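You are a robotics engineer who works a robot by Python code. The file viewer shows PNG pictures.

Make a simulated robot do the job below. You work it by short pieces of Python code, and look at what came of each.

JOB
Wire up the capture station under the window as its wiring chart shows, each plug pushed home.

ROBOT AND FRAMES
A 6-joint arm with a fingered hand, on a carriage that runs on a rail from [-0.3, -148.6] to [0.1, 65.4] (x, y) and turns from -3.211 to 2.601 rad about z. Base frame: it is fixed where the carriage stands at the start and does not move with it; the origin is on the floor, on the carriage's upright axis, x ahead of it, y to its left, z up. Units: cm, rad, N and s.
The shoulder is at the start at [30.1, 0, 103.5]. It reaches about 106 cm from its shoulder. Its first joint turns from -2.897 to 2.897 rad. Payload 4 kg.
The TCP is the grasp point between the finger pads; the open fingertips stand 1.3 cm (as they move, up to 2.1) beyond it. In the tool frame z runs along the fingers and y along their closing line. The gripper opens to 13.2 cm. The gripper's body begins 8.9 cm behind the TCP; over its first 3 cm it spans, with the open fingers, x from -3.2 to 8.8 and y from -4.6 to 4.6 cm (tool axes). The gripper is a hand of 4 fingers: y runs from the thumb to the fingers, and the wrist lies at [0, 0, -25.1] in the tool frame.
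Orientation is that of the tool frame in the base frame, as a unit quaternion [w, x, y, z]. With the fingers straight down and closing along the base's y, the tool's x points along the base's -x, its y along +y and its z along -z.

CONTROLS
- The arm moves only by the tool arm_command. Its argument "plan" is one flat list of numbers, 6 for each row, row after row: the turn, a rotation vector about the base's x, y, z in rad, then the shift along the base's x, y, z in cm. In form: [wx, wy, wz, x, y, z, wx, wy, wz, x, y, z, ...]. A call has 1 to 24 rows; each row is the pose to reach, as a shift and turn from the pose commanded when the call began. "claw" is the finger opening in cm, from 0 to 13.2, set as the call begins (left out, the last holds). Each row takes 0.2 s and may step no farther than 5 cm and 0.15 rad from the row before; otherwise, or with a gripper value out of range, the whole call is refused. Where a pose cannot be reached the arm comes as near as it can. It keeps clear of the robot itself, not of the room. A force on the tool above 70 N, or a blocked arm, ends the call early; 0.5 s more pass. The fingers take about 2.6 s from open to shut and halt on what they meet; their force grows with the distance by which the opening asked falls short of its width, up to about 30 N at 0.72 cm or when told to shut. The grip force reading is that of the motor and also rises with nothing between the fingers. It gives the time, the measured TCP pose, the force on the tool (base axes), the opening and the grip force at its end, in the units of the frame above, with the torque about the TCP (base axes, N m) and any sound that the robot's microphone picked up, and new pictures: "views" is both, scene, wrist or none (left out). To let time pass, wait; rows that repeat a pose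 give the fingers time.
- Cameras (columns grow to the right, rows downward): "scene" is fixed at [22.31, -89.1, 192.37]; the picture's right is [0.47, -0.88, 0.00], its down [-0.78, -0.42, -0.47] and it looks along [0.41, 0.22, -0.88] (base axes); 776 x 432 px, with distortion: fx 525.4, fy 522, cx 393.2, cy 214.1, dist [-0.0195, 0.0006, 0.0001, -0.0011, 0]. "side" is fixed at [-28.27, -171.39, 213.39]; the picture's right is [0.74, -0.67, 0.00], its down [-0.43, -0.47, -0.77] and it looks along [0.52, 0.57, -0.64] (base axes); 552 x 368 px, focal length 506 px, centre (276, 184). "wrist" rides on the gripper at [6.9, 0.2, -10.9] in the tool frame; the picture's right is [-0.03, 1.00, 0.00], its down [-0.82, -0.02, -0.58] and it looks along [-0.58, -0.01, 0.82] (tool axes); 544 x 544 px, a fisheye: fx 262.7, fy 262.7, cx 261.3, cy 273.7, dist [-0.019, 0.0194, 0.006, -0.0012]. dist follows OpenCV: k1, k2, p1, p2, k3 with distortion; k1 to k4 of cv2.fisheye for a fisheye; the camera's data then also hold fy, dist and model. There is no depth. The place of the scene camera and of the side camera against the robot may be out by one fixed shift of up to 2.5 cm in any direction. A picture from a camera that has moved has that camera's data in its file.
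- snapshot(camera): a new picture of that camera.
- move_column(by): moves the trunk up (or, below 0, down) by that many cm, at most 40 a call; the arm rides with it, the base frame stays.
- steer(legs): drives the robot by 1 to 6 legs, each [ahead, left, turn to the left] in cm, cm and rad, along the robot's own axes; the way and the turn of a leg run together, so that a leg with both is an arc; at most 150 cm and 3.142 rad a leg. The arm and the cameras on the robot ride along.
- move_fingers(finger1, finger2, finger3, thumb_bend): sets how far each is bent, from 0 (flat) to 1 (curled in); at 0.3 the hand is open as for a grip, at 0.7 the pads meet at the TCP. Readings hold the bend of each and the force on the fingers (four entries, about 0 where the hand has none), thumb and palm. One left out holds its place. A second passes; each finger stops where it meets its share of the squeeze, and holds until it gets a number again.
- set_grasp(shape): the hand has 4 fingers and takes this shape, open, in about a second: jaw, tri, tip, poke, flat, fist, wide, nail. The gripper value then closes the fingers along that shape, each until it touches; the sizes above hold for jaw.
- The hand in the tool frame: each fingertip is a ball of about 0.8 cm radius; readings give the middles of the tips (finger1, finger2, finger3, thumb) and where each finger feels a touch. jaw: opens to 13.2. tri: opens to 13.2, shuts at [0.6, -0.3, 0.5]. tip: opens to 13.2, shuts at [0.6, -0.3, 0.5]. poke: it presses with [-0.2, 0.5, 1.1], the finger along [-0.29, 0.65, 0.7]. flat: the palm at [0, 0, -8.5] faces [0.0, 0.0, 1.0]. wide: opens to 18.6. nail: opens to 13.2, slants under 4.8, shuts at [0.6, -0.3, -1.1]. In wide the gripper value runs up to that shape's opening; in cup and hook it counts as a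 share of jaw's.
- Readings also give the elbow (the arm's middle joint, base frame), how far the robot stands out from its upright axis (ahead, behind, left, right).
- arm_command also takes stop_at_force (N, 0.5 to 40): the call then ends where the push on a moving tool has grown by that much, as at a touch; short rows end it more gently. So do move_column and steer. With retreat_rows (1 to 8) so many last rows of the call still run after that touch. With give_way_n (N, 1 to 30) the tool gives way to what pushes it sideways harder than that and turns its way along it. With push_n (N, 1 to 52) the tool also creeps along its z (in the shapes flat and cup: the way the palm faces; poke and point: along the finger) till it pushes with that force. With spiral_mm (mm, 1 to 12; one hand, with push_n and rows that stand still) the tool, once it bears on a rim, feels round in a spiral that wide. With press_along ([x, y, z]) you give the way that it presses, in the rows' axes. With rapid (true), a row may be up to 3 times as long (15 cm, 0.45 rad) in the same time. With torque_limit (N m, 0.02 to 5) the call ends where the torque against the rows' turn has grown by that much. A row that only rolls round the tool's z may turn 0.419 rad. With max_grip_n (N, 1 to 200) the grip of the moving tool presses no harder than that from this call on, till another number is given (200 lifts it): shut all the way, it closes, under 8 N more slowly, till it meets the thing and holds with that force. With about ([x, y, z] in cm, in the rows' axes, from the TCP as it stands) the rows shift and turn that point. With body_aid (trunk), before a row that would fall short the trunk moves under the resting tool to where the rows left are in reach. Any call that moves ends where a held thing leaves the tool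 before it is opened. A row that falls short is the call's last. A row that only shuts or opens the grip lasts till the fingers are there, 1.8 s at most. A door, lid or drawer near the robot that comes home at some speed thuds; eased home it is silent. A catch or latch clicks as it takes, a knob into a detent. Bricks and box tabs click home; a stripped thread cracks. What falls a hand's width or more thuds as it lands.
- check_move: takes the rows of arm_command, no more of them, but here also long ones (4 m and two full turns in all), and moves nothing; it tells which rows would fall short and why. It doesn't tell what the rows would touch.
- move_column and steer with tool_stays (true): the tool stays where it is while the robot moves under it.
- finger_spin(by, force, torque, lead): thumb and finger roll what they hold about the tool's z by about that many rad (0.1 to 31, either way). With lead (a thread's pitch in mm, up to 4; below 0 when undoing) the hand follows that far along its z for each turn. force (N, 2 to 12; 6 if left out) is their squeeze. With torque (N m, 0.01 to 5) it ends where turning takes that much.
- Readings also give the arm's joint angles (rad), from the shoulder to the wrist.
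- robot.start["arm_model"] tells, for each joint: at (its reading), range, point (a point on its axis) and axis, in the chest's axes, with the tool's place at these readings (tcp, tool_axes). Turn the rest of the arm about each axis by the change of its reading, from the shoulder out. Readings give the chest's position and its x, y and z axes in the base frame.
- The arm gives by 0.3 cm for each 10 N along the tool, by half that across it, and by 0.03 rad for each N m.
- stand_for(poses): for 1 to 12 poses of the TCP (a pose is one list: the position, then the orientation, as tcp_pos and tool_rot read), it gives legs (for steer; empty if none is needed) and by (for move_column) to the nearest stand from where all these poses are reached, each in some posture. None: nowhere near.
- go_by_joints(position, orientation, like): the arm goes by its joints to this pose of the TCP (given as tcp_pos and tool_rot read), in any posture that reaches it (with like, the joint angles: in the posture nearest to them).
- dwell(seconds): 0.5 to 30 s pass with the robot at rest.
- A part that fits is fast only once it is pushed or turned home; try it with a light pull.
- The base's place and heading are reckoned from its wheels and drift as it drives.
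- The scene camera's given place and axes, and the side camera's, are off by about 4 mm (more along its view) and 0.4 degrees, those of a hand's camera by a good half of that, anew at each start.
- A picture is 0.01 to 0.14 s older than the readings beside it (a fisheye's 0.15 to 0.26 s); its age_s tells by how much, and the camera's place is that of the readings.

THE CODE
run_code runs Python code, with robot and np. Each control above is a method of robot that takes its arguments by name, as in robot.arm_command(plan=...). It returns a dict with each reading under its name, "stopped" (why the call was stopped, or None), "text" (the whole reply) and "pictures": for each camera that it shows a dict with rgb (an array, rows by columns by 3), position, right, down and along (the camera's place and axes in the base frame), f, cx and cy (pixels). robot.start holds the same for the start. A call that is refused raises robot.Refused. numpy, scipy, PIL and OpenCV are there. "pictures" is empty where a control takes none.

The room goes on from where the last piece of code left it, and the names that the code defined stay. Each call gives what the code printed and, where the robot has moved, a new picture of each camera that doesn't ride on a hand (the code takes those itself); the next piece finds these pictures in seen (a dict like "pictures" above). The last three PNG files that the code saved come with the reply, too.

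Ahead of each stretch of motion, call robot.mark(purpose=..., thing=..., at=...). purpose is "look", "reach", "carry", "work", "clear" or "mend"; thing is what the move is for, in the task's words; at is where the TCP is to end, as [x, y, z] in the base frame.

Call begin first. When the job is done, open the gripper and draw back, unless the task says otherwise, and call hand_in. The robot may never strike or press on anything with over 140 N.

Request:
begin()

```text
The code runs in /workdir/runs/start0.
time_s: 0.0
tcp_pos: [9.1, -45.11, 114.52]
tool_rot: [0.0, 0.0, 1.0, 0.0]
ft_force: [0.0, 0.0, 0.2]
ft_torque: [-0.05, -0.01, -0.02]
gripper_width: 13.19
gripper_force: 0.1
shape: jaw
bend: [0.3, 0.3, 0.3, 0.3]
finger forces: [0.0, 0.0, 0.0, 0.0, 0.0, 0.0]
fingertips: [[1.81, 7.37, 0.48], [-1.84, 7.39, 0.55], [-1.82, -7.35, 0.57], [1.74, -7.39, 0.47]]
joint angles: [2.007, 0.197, 0.0, 1.6, 0.0, 1.344, 2.705]
elbow: [24.95, -11.19, 144.15]
trunk travel left (down, up): [-35.0, 27.8]
robot x, y, heading: [0.29, -0.22, 0.0]
stands out: [40.1, 30.0, 88.4, 171.6]
chest position: [29.99, -0.01, 103.48]
chest axes: [[1.0, 0.0, 0.0], [0.0, 1.0, 0.0], [0.0, 0.0, 1.0]]
at 0 s; pictures: scene, side
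```

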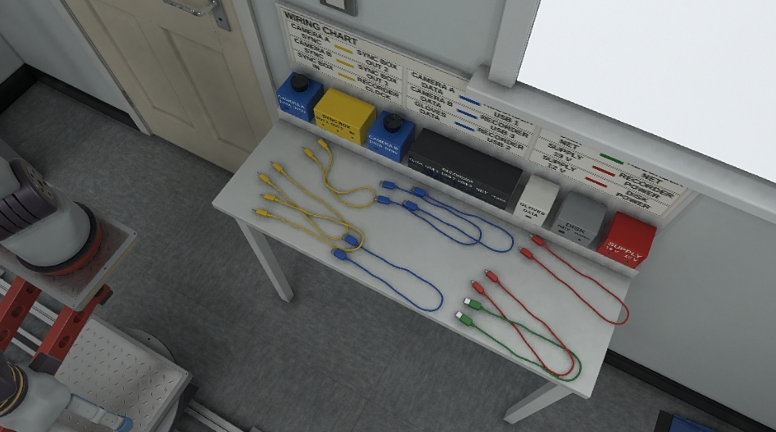

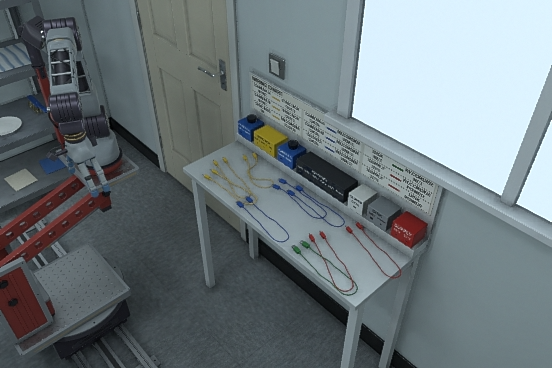

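```python
import numpy as np, cv2, json
from PIL import Image
s=robot.start
for k,v in s.items():
    if k not in('pictures','text'): print(k,':',v)
for k,p in s['pictures'].items():
    print(k,{a:(b if a!='rgb' else b.shape) for a,b in p.items()})
im=s['pictures']['scene']['rgb']
def up(im,box,z,name):
    x0,y0,x1,y1=box
    c=cv2.resize(im[y0:y1,x0:x1],None,fx=z,fy=z,interpolation=cv2.INTER_CUBIC)
    Image.fromarray(c).save(name)
up(im,(260,0,540,210),5,'a.png')
up(im,(480,100,720,290),5,'b.png')
up(im,(200,110,660,410),3,'c.png')
```

```text
stopped : None
time_s : 0.0
tcp_pos : [9.1, -45.11, 114.52]
tool_rot : [0.0, 0.0, 1.0, 0.0]
ft_force : [0.0, 0.0, 0.2]
ft_torque : [-0.05, -0.01, -0.02]
gripper_width : 13.19
gripper_force : 0.1
shape : jaw
bend : [0.3, 0.3, 0.3, 0.3]
finger forces : [0.0, 0.0, 0.0, 0.0, 0.0, 0.0]
fingertips : [[1.81, 7.37, 0.48], [-1.84, 7.39, 0.55], [-1.82, -7.35, 0.57], [1.74, -7.39, 0.47]]
joint angles : [2.007, 0.197, 0.0, 1.6, 0.0, 1.344, 2.705]
elbow : [24.95, -11.19, 144.15]
trunk travel left (down, up) : [-35.0, 27.8]
robot x, y, heading : [0.29, -0.22, 0.0]
stands out : [40.1, 30.0, 88.4, 171.6]
chest position : [29.99, -0.01, 103.48]
chest axes : [[1.0, 0.0, 0.0], [0.0, 1.0, 0.0], [0.0, 0.0, 1.0]]
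arm_model : {'at': [2.0073, 0.19775, 0.0, 1.60064, 0.0, 1.34321, 2.70509], 'range': [[-2.86234, 2.86234], [-1.46608, 2.05949], [0.0, 0.0], [0.03491, 2.56563], [-2.86234, 2.86234], [-2.00713, 2.00713], [-3.00197, 3.00197]], 'point': [[0.0, 0.0, -16.25], [0.0, 0.0, 0.0], [-1.06, -2.26, 12.47], [-5.18, -11.11, 40.79], [-10.52, -22.55, 41.98], [-21.05, -45.12, 36.21], [-21.05, -45.12, 29.21]], 'axis': [[0.0, 0.0, -1.0], [0.9062, -0.4228, 0.0], [0.0, 0.0, 0.0], [0.9062, -0.4228, 0.0], [-0.4119, -0.8829, -0.2255], [0.9062, -0.4228, 0.0], [-0.0001, -0.0001, -1.0]], 'slides': [False, False, False, False, False, False, False], 'tcp': [-21.05, -45.12, 11.08], 'tool_axes': [[-1.0, 0.0001, 0.0001], [0.0001, 1.0, -0.0001], [-0.0001, -0.0001, -1.0]]}
scene {'position': array([ 22.31, -89.1 , 192.37]), 'right': array([ 0.4739, -0.8806,  0.    ]), 'down': array([-0.7788, -0.4192, -0.4666]), 'along': array([ 0.4109,  0.2211, -0.8845]), 'f': 525.4, 'cx': 393.2, 'cy': 214.1, 'fy': 522.0, 'dist': array([-0.0195,  0.0006,  0.0001, -0.0011,  0.    ]), 'model': 'radial', 'age_s': 0.044, 'rgb': (432, 776, 3)}
wrist {'position': array([  2.16, -44.94, 125.48]), 'right': array([ 2.530e-02,  9.997e-01, -1.000e-04]), 'down': array([ 0.8165, -0.0206,  0.5769]), 'along': array([ 0.5768, -0.0146, -0.8168]), 'f': 262.7, 'cx': 261.3, 'cy': 273.7, 'fy': 262.7, 'dist': array([-0.019 ,  0.0194,  0.006 , -0.0012]), 'model': 'fisheye', 'age_s': 0.231, 'rgb': (544, 544, 3)}
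side {'position': array([ -28.27, -171.39,  213.39]), 'right': array([ 0.7385, -0.6742,  0.    ]), 'down': array([-0.4326, -0.4739, -0.767 ]), 'along': array([ 0.5171,  0.5665, -0.6416]), 'f': 505.5, 'cx': 276.0, 'cy': 184.0, 'age_s': 0.024, 'rgb': (368, 552, 3)}
at 0 s; pictures: a.png, b.png, c.png
```

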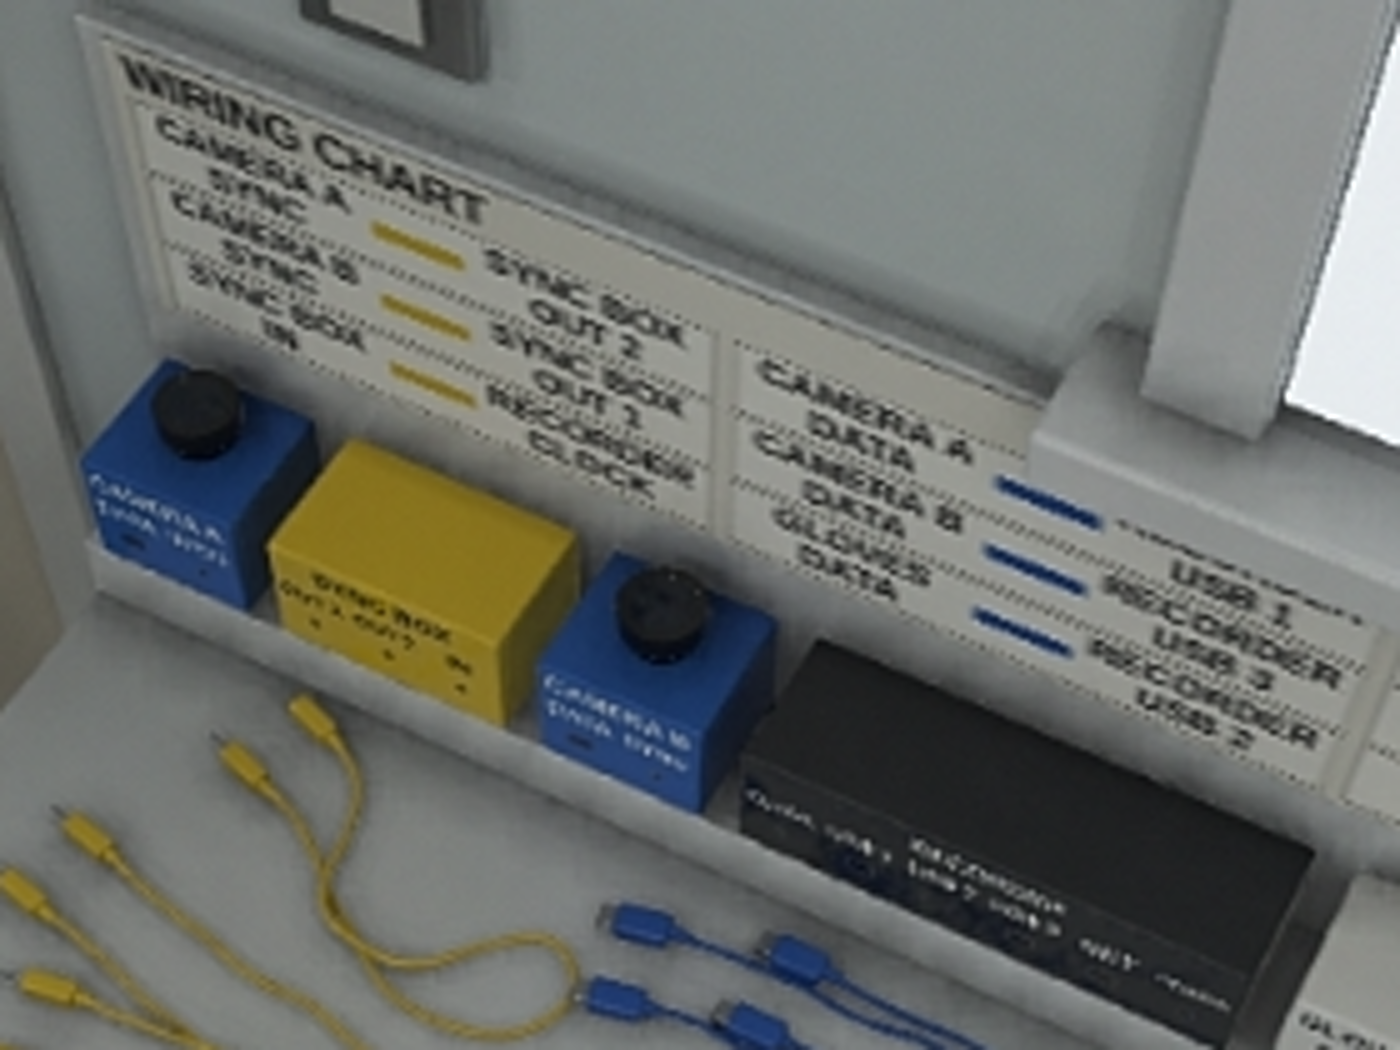

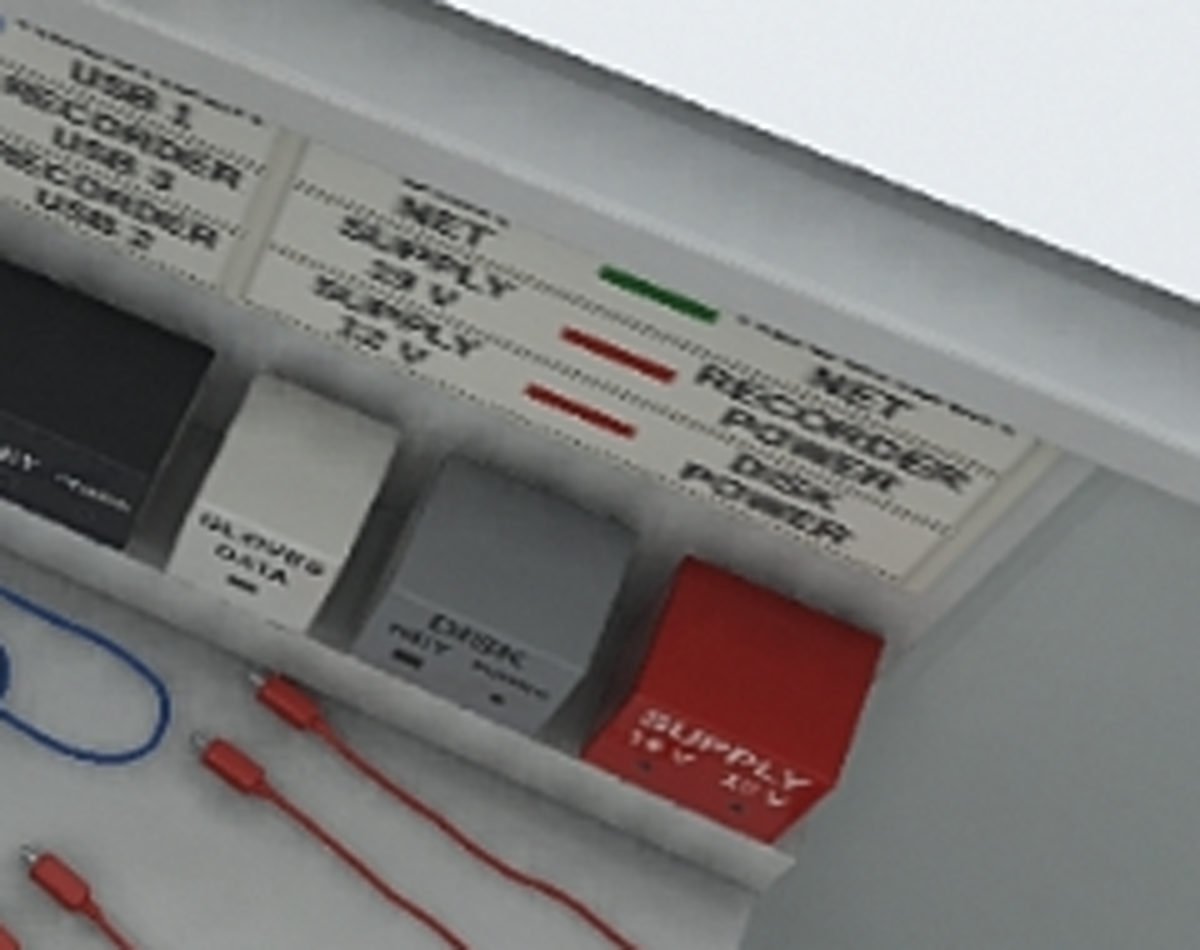

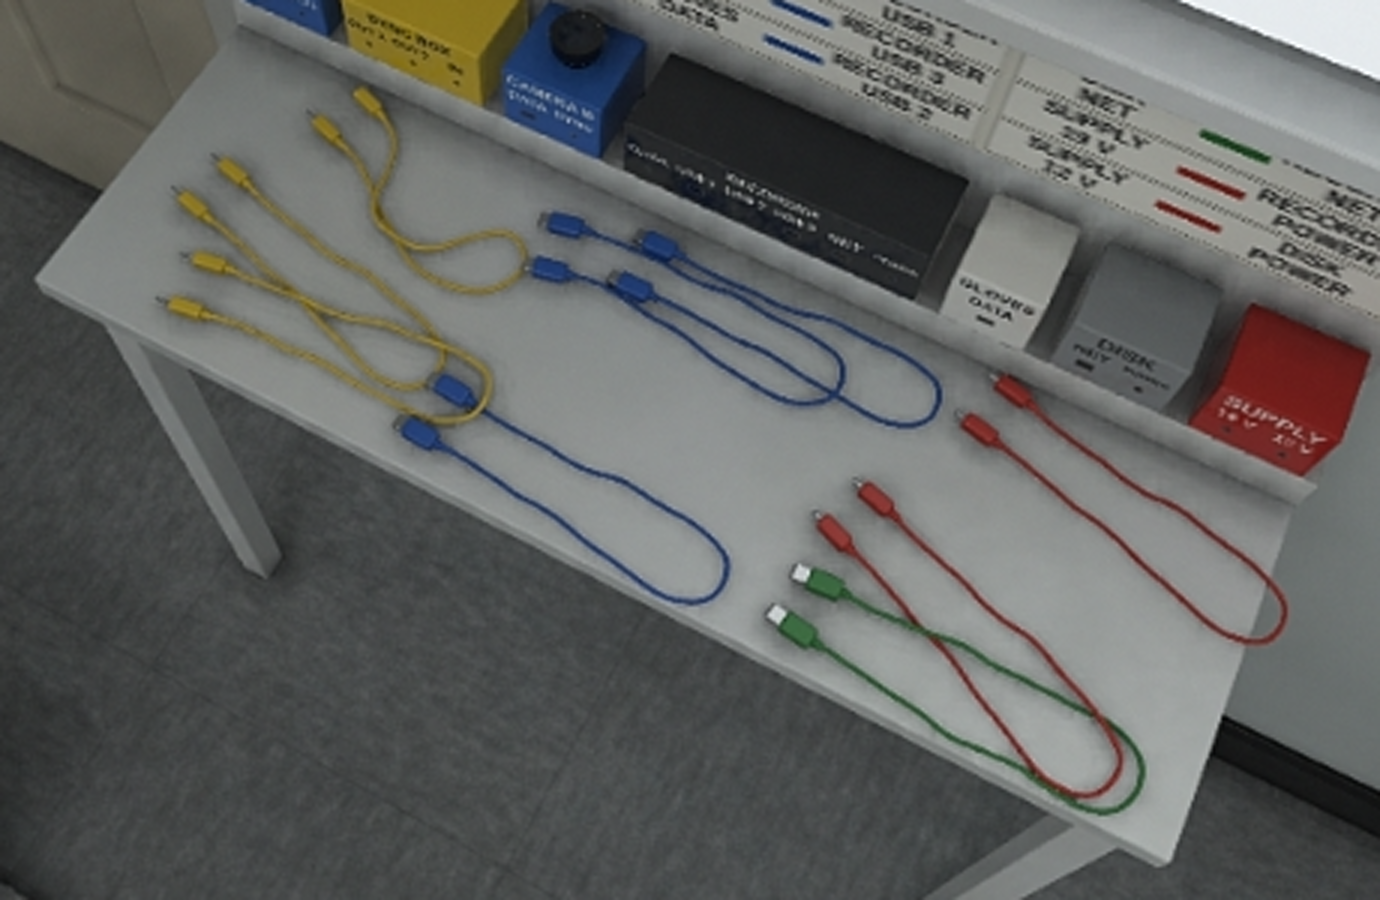

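```python
def avg(cam,n=8):
    ims=[]
    for i in range(n):
        r=robot.snapshot(camera=cam)
        p=r['pictures'][cam]; ims.append(p['rgb'].astype(np.float32))
    p=dict(p); p['rgb']=np.clip(np.mean(ims,0)+.5,0,255).astype(np.uint8)
    return p
SC=avg('scene'); SD=avg('side'); WR=avg('wrist',3)
up(SD['rgb'],(170,60,460,320),5,'a.png')
up(WR['rgb'],(0,0,544,544),2,'b.png')
up(SC['rgb'],(0,0,776,432),2,'c.png')
print(robot.snapshot(camera='wrist')['text'])
```

```text
taken
at 0 s; pictures: a.png, b.png, c.png
```

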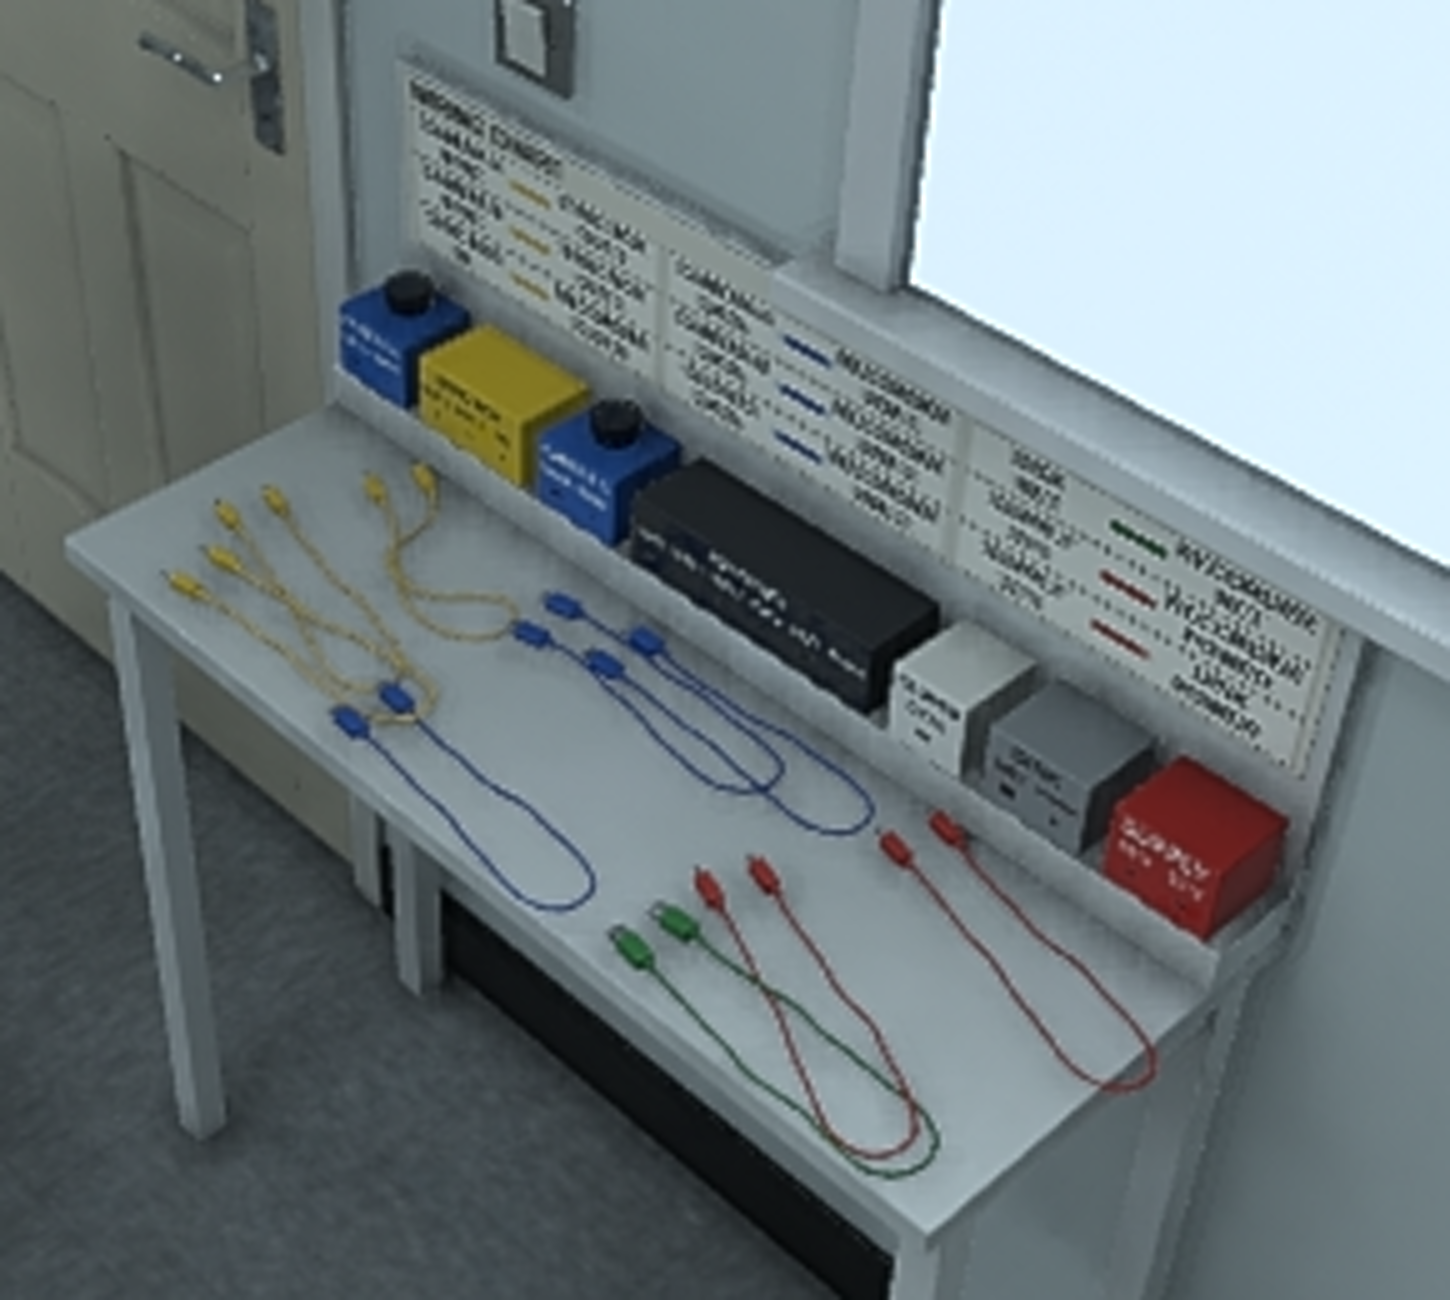

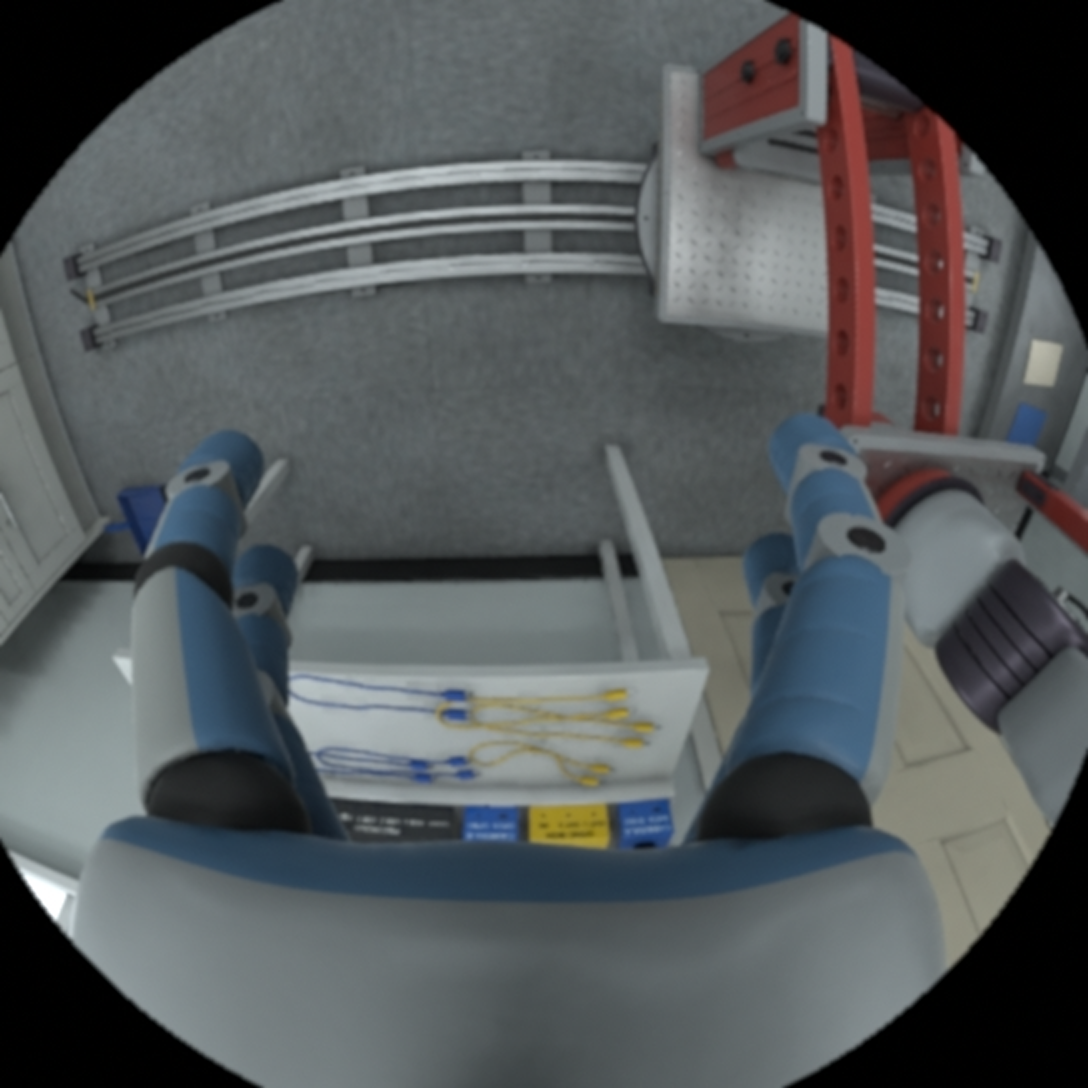

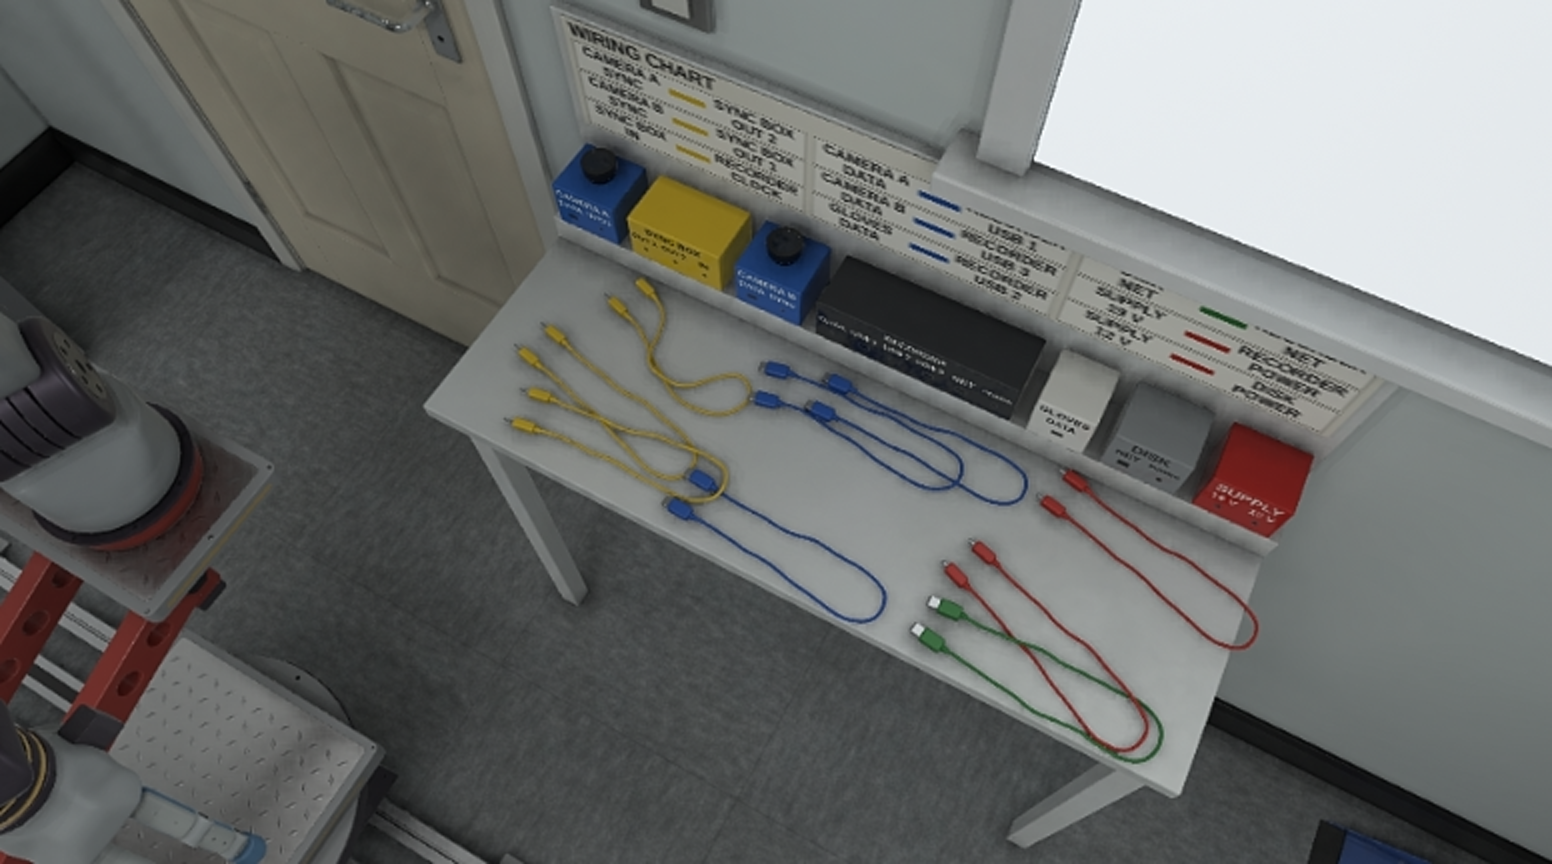

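```python
from scipy.spatial.transform import Rotation as Rot
from scipy.optimize import least_squares
def camR(p): return np.array([p['right'],p['down'],p['along']],float)
def K(p): return np.array([[p['f'],0,p['cx']],[0,p.get('fy',p['f']),p['cy']],[0,0,1.]])
def proj(p,X):
    X=np.atleast_2d(np.array(X,float)); c=(X-p['position'])@camR(p).T
    m=p.get('model')
    if m=='fisheye':
        r=np.hypot(c[:,0],c[:,1]); th=np.arctan2(r,c[:,2]); k=p['dist']
        td=th*(1+k[0]*th**2+k[1]*th**4+k[2]*th**6+k[3]*th**8)
        sc=td/np.maximum(r,1e-9)
        return np.c_[p['f']*c[:,0]*sc+p['cx'],p['fy']*c[:,1]*sc+p['cy']]
    x=c[:,0]/c[:,2]; y=c[:,1]/c[:,2]
    if m=='radial':
        k1,k2,p1,p2,k3=p['dist']; r2=x*x+y*y; g=1+k1*r2+k2*r2**2+k3*r2**3
        x,y=x*g+2*p1*x*y+p2*(r2+2*x*x), y*g+p1*(r2+2*y*y)+2*p2*x*y
    return np.c_[p['f']*x+p['cx'],p.get('fy',p['f'])*y+p['cy']]
def ray(p,uv):
    uv=np.atleast_2d(np.array(uv,float)); m=p.get('model')
    x=(uv[:,0]-p['cx'])/p['f']; y=(uv[:,1]-p['cy'])/p.get('fy',p['f'])
    if m=='fisheye':
        td=np.hypot(x,y); th=td.copy(); k=p['dist']
        for i in range(20):
            th=td/(1+k[0]*th**2+k[1]*th**4+k[2]*th**6+k[3]*th**8)
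        s_=np.sin(th)/np.maximum(td,1e-9)
        d=np.c_[x*s_,y*s_,np.cos(th)]
    else:
        if m=='radial':
            q=cv2.undistortPoints(uv.reshape(-1,1,2),K(p),np.array(p['dist'])).reshape(-1,2); x,y=q[:,0],q[:,1]
        d=np.c_[x,y,np.ones(len(x))]
    d=d@camR(p); return d/np.linalg.norm(d,axis=1,keepdims=True)
def tri(obs):
    A=np.zeros((3,3));b=np.zeros(3);L=[]
    for p,uv in obs:
        d=ray(p,uv)[0]; M=np.eye(3)-np.outer(d,d); A+=M; b+=M@p['position']; L.append((M,p['position']))
    X=np.linalg.solve(A,b)
    return X,[round(float(np.linalg.norm(M@(X-o))),2) for M,o in L]
def onplane(p,uv,n,d0):
    d=ray(p,uv); n=np.array(n,float)
    t=(d0-p['position']@n)/(d@n); return p['position']+d*t[:,None]
def onz(p,uv,z): return onplane(p,uv,[0,0,1],z)
def px(u,v,box,z): return ((u+.5)/z-.5+box[0],(v+.5)/z-.5+box[1])
sa=lambda u,v:px(u,v,(260,0),5); sb=lambda u,v:px(u,v,(480,100),5); sc=lambda u,v:px(u,v,(200,110),3); sd=lambda u,v:px(u,v,(170,60),5)
pts={'tabFL':(sc(37,279),sd(66,541)),'tabFR':(sc(1168,862),sd(930,1228)),
'shelfR':(sc(1315,485),sd(1217,955)),
'syncTFL':(sa(270,545),sd(419,357)),'syncTFR':(sa(502,644),sd(521,424)),'syncTBR':(sa(581,536),sd(587,388)),'syncTBL':(sa(352,440),sd(484,325)),
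'recTBR':(sa(1314,851),sd(939,603)),'recTBL':(sa(820,642),sd(702,458)),
'glData':(sb(242,584),sd(923,735)),'diskNet':(sb(407,659),sd(1008,790)),'diskPow':(sb(497,699),sd(1054,821)),
'syncIn':(sa(461,688),sd(500,458)),'camBdata':(sa(579,741),sd(560,493)),
'supTBR':(sb(884,639),sd(1286,822)),'supTBL':(sb(690,557),sd(1182,756)),
'g1':(sc(826,584),sd(680,922)),'g2':(sc(798,627),sd(633,948)),'b1':(sc(420,433),sd(350,720)),'y1':(sc(184,308),sd(184,584)),'r1':(sc(1013,390),sd(946,828)),
'sill':(sa(1032,432),sd(775,272)),'chartTL':(sa(78,16),sd(398,62))}
for k,(a,b) in pts.items():
    X,e=tri([(SC,a),(SD,b)]); print(k,X.round(1),e)
```

```text
tabFL [ 55.3 -22.1  82.9] [0.11, 0.11]
tabFR [  55.6 -116.2   82.2] [0.29, 0.29]
shelfR [  84.7 -116.2   86. ] [0.21, 0.21]
syncTFL [ 83.6 -34.9  94.8] [0.02, 0.02]
syncTFR [ 84.1 -47.1  94.2] [0.07, 0.07]
syncTBR [ 91.1 -47.4  94.6] [0.05, 0.05]
syncTBL [ 90.9 -34.8  94.8] [0.06, 0.06]
recTBR [ 91.9 -84.5  93.7] [0.16, 0.16]
recTBL [ 91.6 -60.   93.9] [0.16, 0.16]
glData [ 84.4 -90.   88.7] [0.19, 0.19]
diskNet [ 84.5 -97.8  88.6] [0.25, 0.25]
diskPow [  84.5 -102.    88.5] [0.22, 0.22]
syncIn [ 83.8 -44.7  89.6] [0.02, 0.02]
camBdata [ 84.3 -51.1  89.2] [0.24, 0.24]
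supTBR [  92.4 -115.1   92.8] [0.08, 0.08]
supTBL [  92.1 -106.5   93.1] [0.13, 0.13]
g1 [ 61.9 -87.9  83.5] [0.1, 0.1]
g2 [ 58.  -87.4  83.3] [0.04, 0.04]
b1 [ 58.1 -56.2  83.8] [0.01, 0.01]
y1 [ 58.4 -34.6  84. ] [0.04, 0.04]
r1 [ 83.  -94.2  83.2] [0.16, 0.16]
sill [ 88.  -69.4 117.1] [0.24, 0.24]
chartTL [ 92.1 -22.9 114.3] [0.09, 0.09]
at 0 s; pictures: none, as the robot has not moved
```

```python
def rect(p,org,ex,ey,w,h,s):
    # org = top-left 3D, ex,ey unit dirs, w,h cm, s px/cm
    U,V=np.meshgrid((np.arange(int(w*s))+.5)/s,(np.arange(int(h*s))+.5)/s)
    X=np.array(org,float)+U[...,None]*np.array(ex,float)+V[...,None]*np.array(ey,float)
    uv=proj(p,X.reshape(-1,3)).reshape(U.shape+(2,)).astype(np.float32)
    return cv2.remap(p['rgb'],uv[...,0],uv[...,1],cv2.INTER_CUBIC)
def topview(p,x0,x1,y0,y1,z,s,grid=5):
    im=rect(p,[x1,y1,z],[0,-1,0],[-1,0,0],y1-y0,x1-x0,s).copy()
    if grid:
        for y in np.arange(np.ceil(y0/grid)*grid,y1,grid):
            u=int((y1-y)*s); cv2.line(im,(u,0),(u,8),(255,255,0),1); cv2.putText(im,'%g'%y,(u-12,20),0,.4,(255,255,0),1)
            for x in np.arange(np.ceil(x0/grid)*grid,x1,grid): cv2.circle(im,(u,int((x1-x)*s)),1,(255,0,255),-1)
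        for x in np.arange(np.ceil(x0/grid)*grid,x1,grid):
            v=int((x1-x)*s); cv2.line(im,(0,v),(8,v),(255,255,0),1); cv2.putText(im,'%g'%x,(10,v+4),0,.4,(255,255,0),1)
    return im
def frontview(p,y0,y1,z0,z1,x,s,grid=5):
    im=rect(p,[x,y1,z1],[0,-1,0],[0,0,-1],y1-y0,z1-z0,s).copy()
    if grid:
        for y in np.arange(np.ceil(y0/grid)*grid,y1,grid):
            u=int((y1-y)*s); cv2.line(im,(u,0),(u,8),(255,255,0),1); cv2.putText(im,'%g'%y,(u-12,20),0,.4,(255,255,0),1)
        for z in np.arange(np.ceil(z0/grid)*grid,z1,grid):
            v=int((z1-z)*s); cv2.line(im,(0,v),(8,v),(255,255,0),1); cv2.putText(im,'%g'%z,(10,v+4),0,.4,(255,255,0),1)
    return im
def save(im,n): Image.fromarray(im).save(n)
def gam(im,g=.6): return (255*(im/255.)**g).astype(np.uint8)
save(topview(SC,52,95,-122,-18,83.3,15),'a.png')
save(np.vstack([gam(frontview(SC,-70,-20,82,97,84.1,30)),gam(frontview(SC,-118,-68,82,97,84.4,30)),gam(frontview(SD,-70,-20,82,97,84.1,30)),gam(frontview(SD,-118,-68,82,97,84.4,30))]),'b.png')
save(np.vstack([frontview(SC,-118,-20,94,118,92,16),frontview(SD,-118,-20,94,118,92,16)]),'c.png')
```

```text
at 0 s; pictures: a.png, b.png, c.png
```

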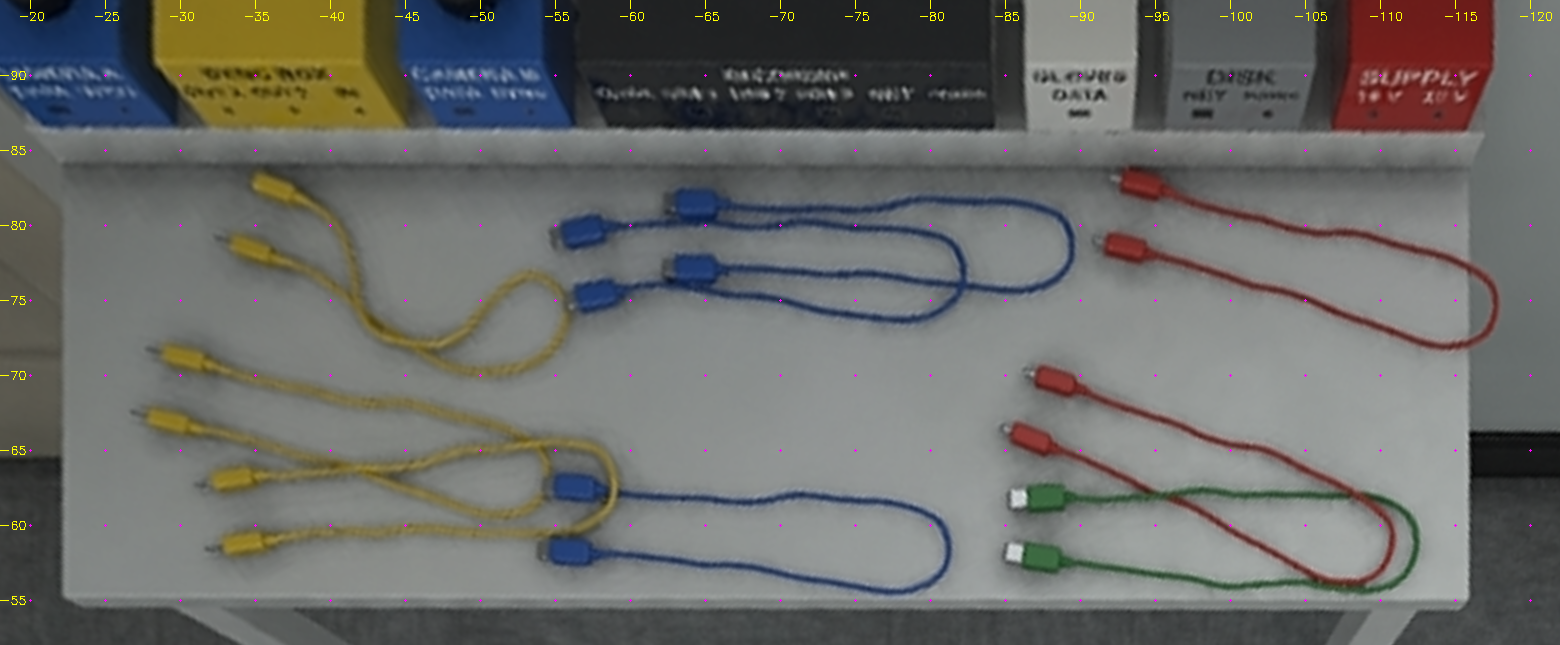

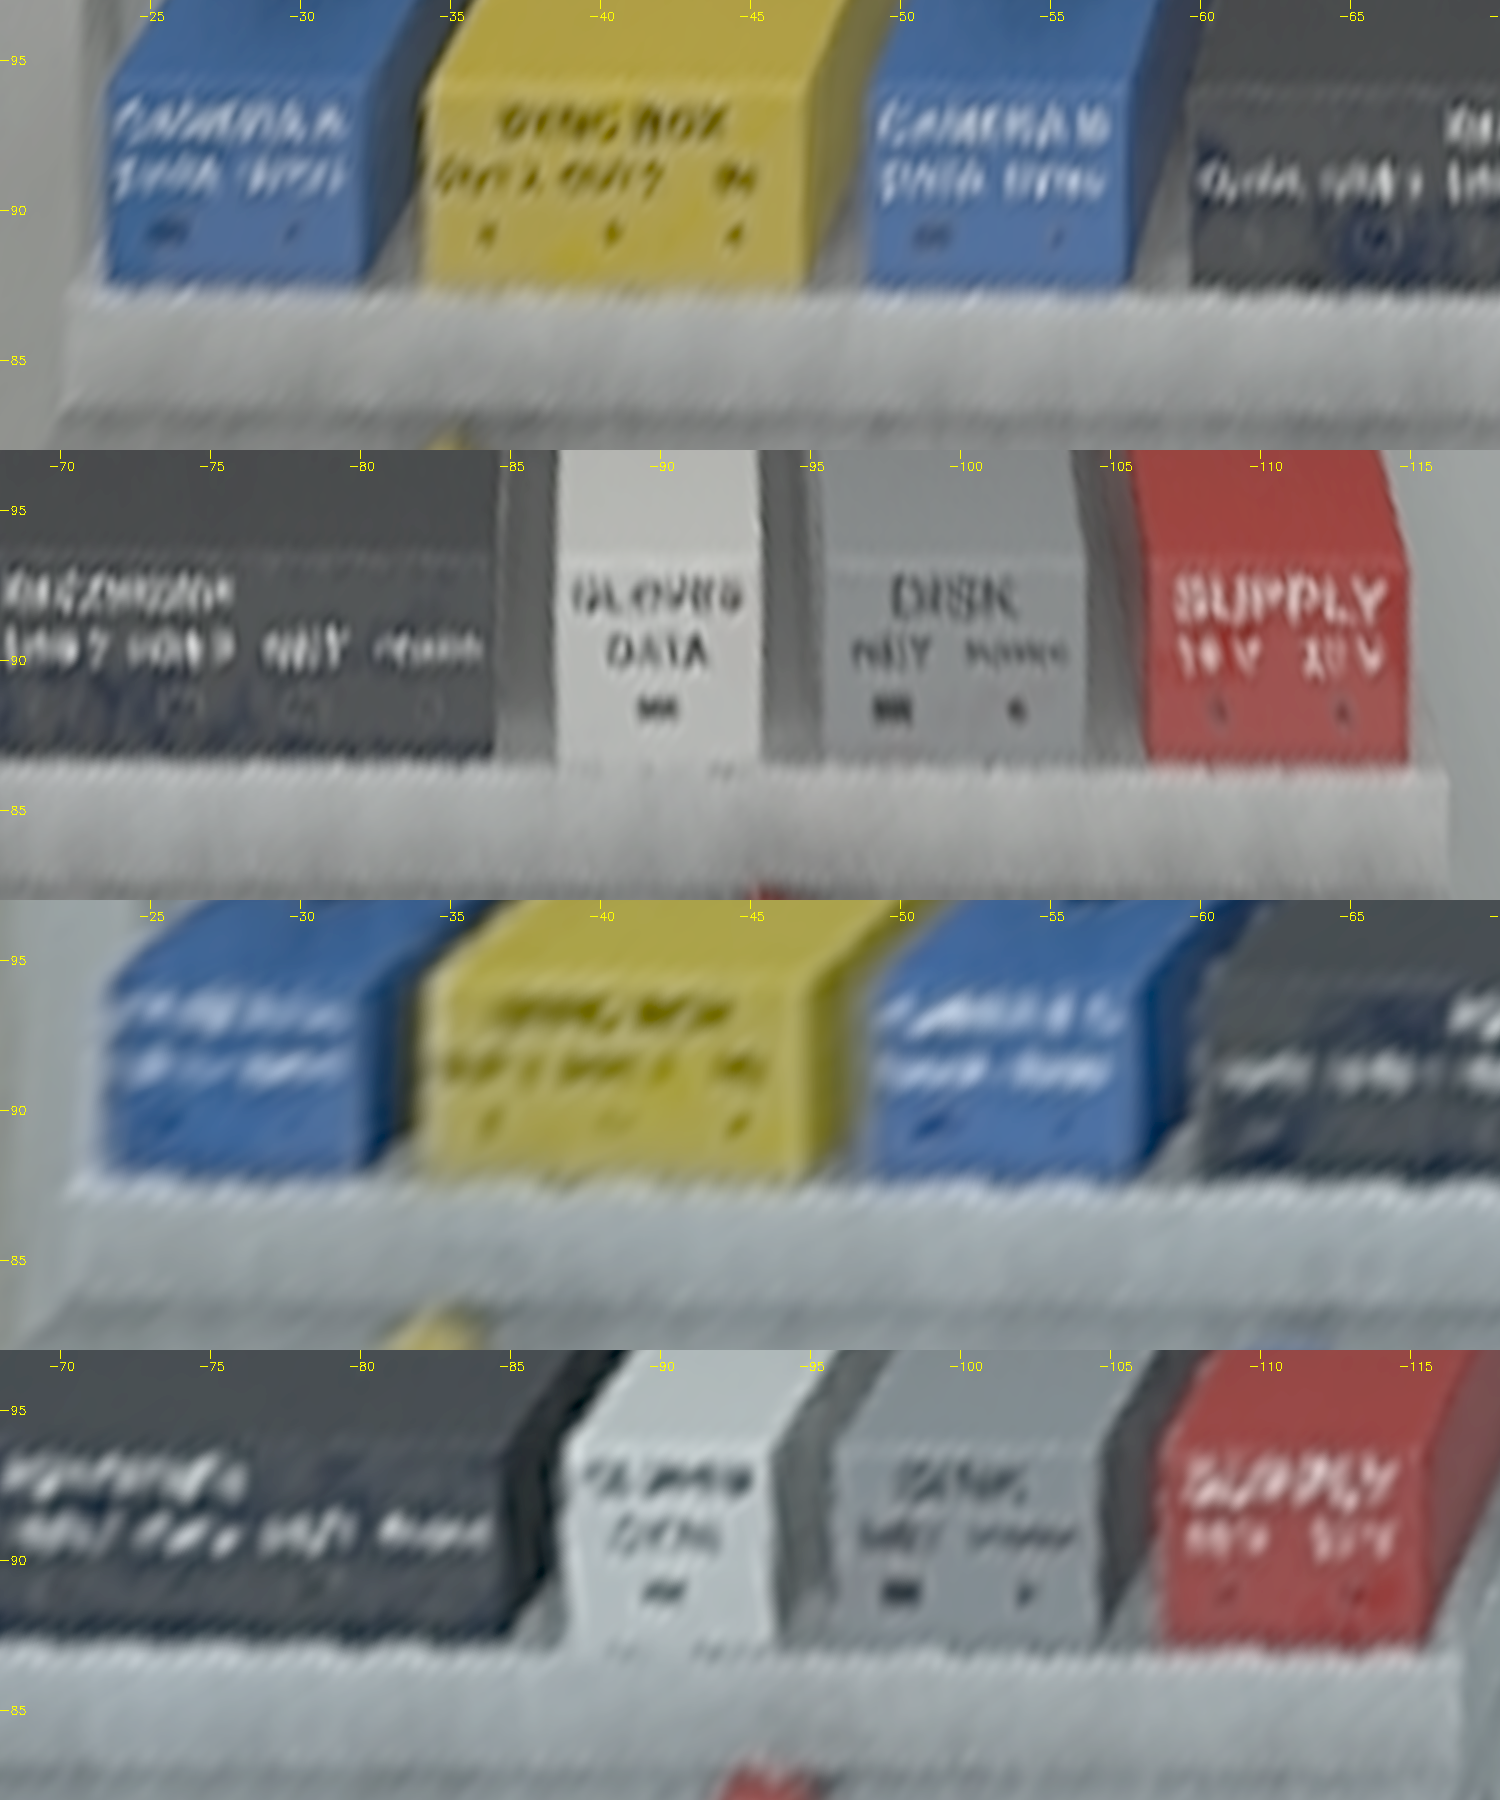

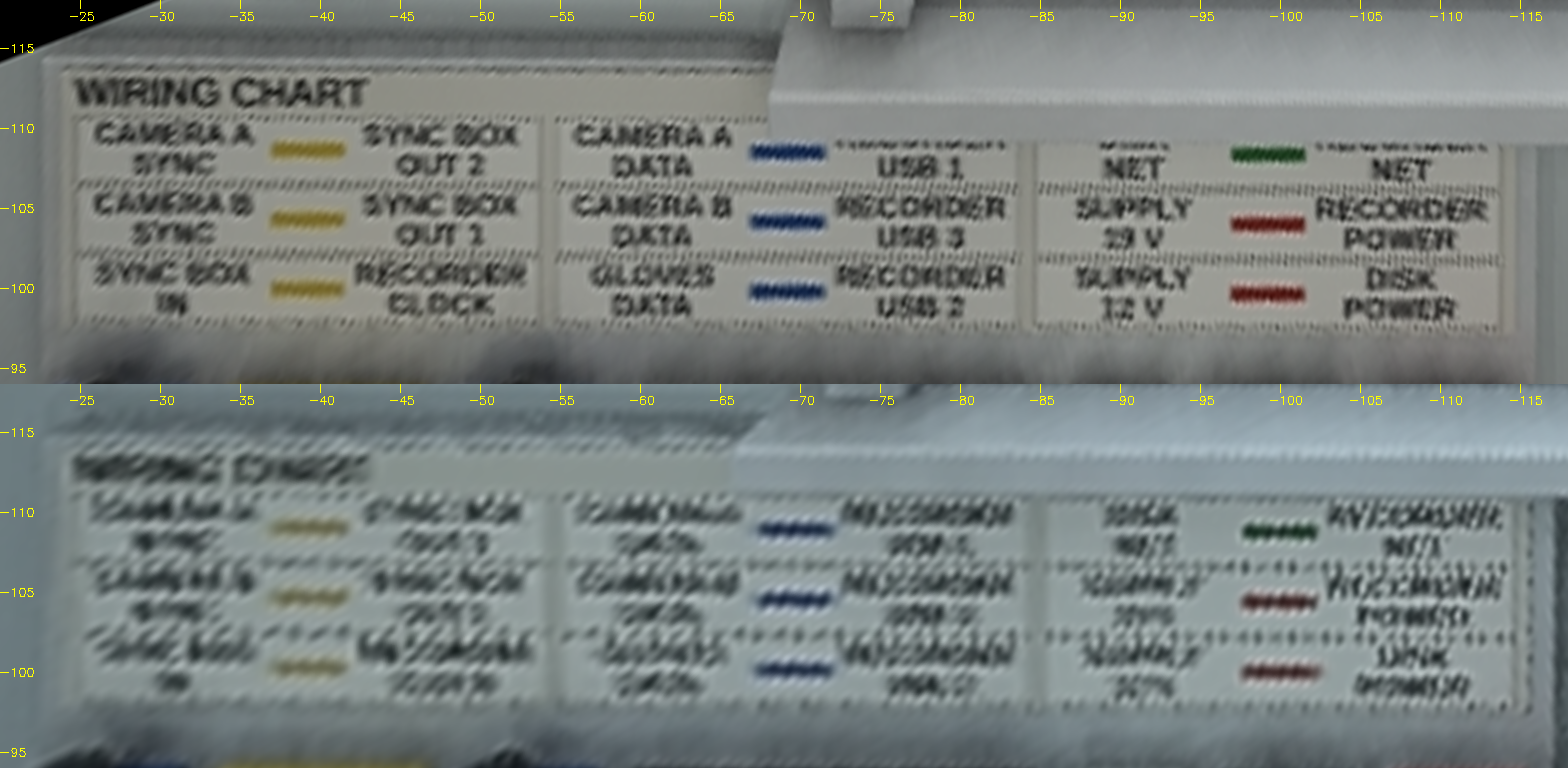

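```python
def show(r,keys=('stopped','time_s','tcp_pos','tool_rot','ft_force','ft_torque','gripper_width','gripper_force','shape','bend','finger forces','fingertips','joint angles')):
    for k in keys:
        if k in r: print(k,':',r[k])
robot.mark(purpose='reach',thing='yellow cable plug',at=[78,-35,95])
r=robot.set_grasp(shape='nail')
print(r['text'])
W=avg('wrist',2); up(W['rgb'],(0,0,544,544),2,'a.png')
AM=robot.start['arm_model']
def fk(q,chest=np.array([30,0,103.5]),head=0.):
    R=np.eye(3);t=np.zeros(3);pts=[]
    for i in range(7):
        a=np.array(AM['axis'][i],float);p=np.array(AM['point'][i],float)
        pts.append(R@p+t)
        if np.linalg.norm(a)<.5: continue
        Ri=Rot.from_rotvec(a/np.linalg.norm(a)*(q[i]-AM['at'][i])).as_matrix()
        t=t+R@(p-Ri@p);R=R@Ri
    H=Rot.from_rotvec([0,0,head]).as_matrix()
    return chest+H@(R@np.array(AM['tcp'])+t), H@R@np.array(AM['tool_axes']).T, [chest+H@p for p in pts]
print(fk(AM['at']))
```

```text
time_s: 0.9
tcp_pos: [9.1, -45.11, 114.52]
tool_rot: [0.0, 0.0, 1.0, 0.0]
ft_force: [-0.1, -1.1, -0.1]
ft_torque: [0.0, -0.02, -0.04]
gripper_width: 13.19
gripper_force: 0.0
shape: nail
bend: [0.3, 0.3, 0.3, 0.3]
finger forces: [0.0, 0.1, 0.0, 0.0, 0.0, 0.0]
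fingertips: [[1.81, 7.37, 0.48], [-1.84, 7.39, 0.55], [-1.82, -7.35, 0.57], [1.74, -7.39, 0.47]]
joint angles: [2.007, 0.197, 0.0, 1.6, 0.0, 1.344, 2.705]
elbow: [24.95, -11.19, 144.15]
trunk travel left (down, up): [-35.0, 27.8]
robot x, y, heading: [0.29, -0.22, 0.0]
stands out: [40.1, 30.0, 88.4, 171.6]
chest position: [29.99, -0.01, 103.48]
chest axes: [[1.0, 0.0, 0.0], [0.0, 1.0, 0.0], [0.0, 0.0, 1.0]]
(array([  8.95, -45.12, 114.58]), array([[-1.e+00,  1.e-04, -1.e-04],
       [ 1.e-04,  1.e+00, -1.e-04],
       [ 1.e-04, -1.e-04, -1.e+00]]), [array([30.  ,  0.  , 87.25]), array([ 30. ,   0. , 103.5]), array([ 28.94,  -2.26, 115.97]), array([ 24.82, -11.11, 144.29]), array([ 19.48, -22.55, 145.48]), array([  8.95, -45.12, 139.71]), array([  8.95, -45.12, 132.71])])
at 1 s; pictures: scene, side, a.png
```

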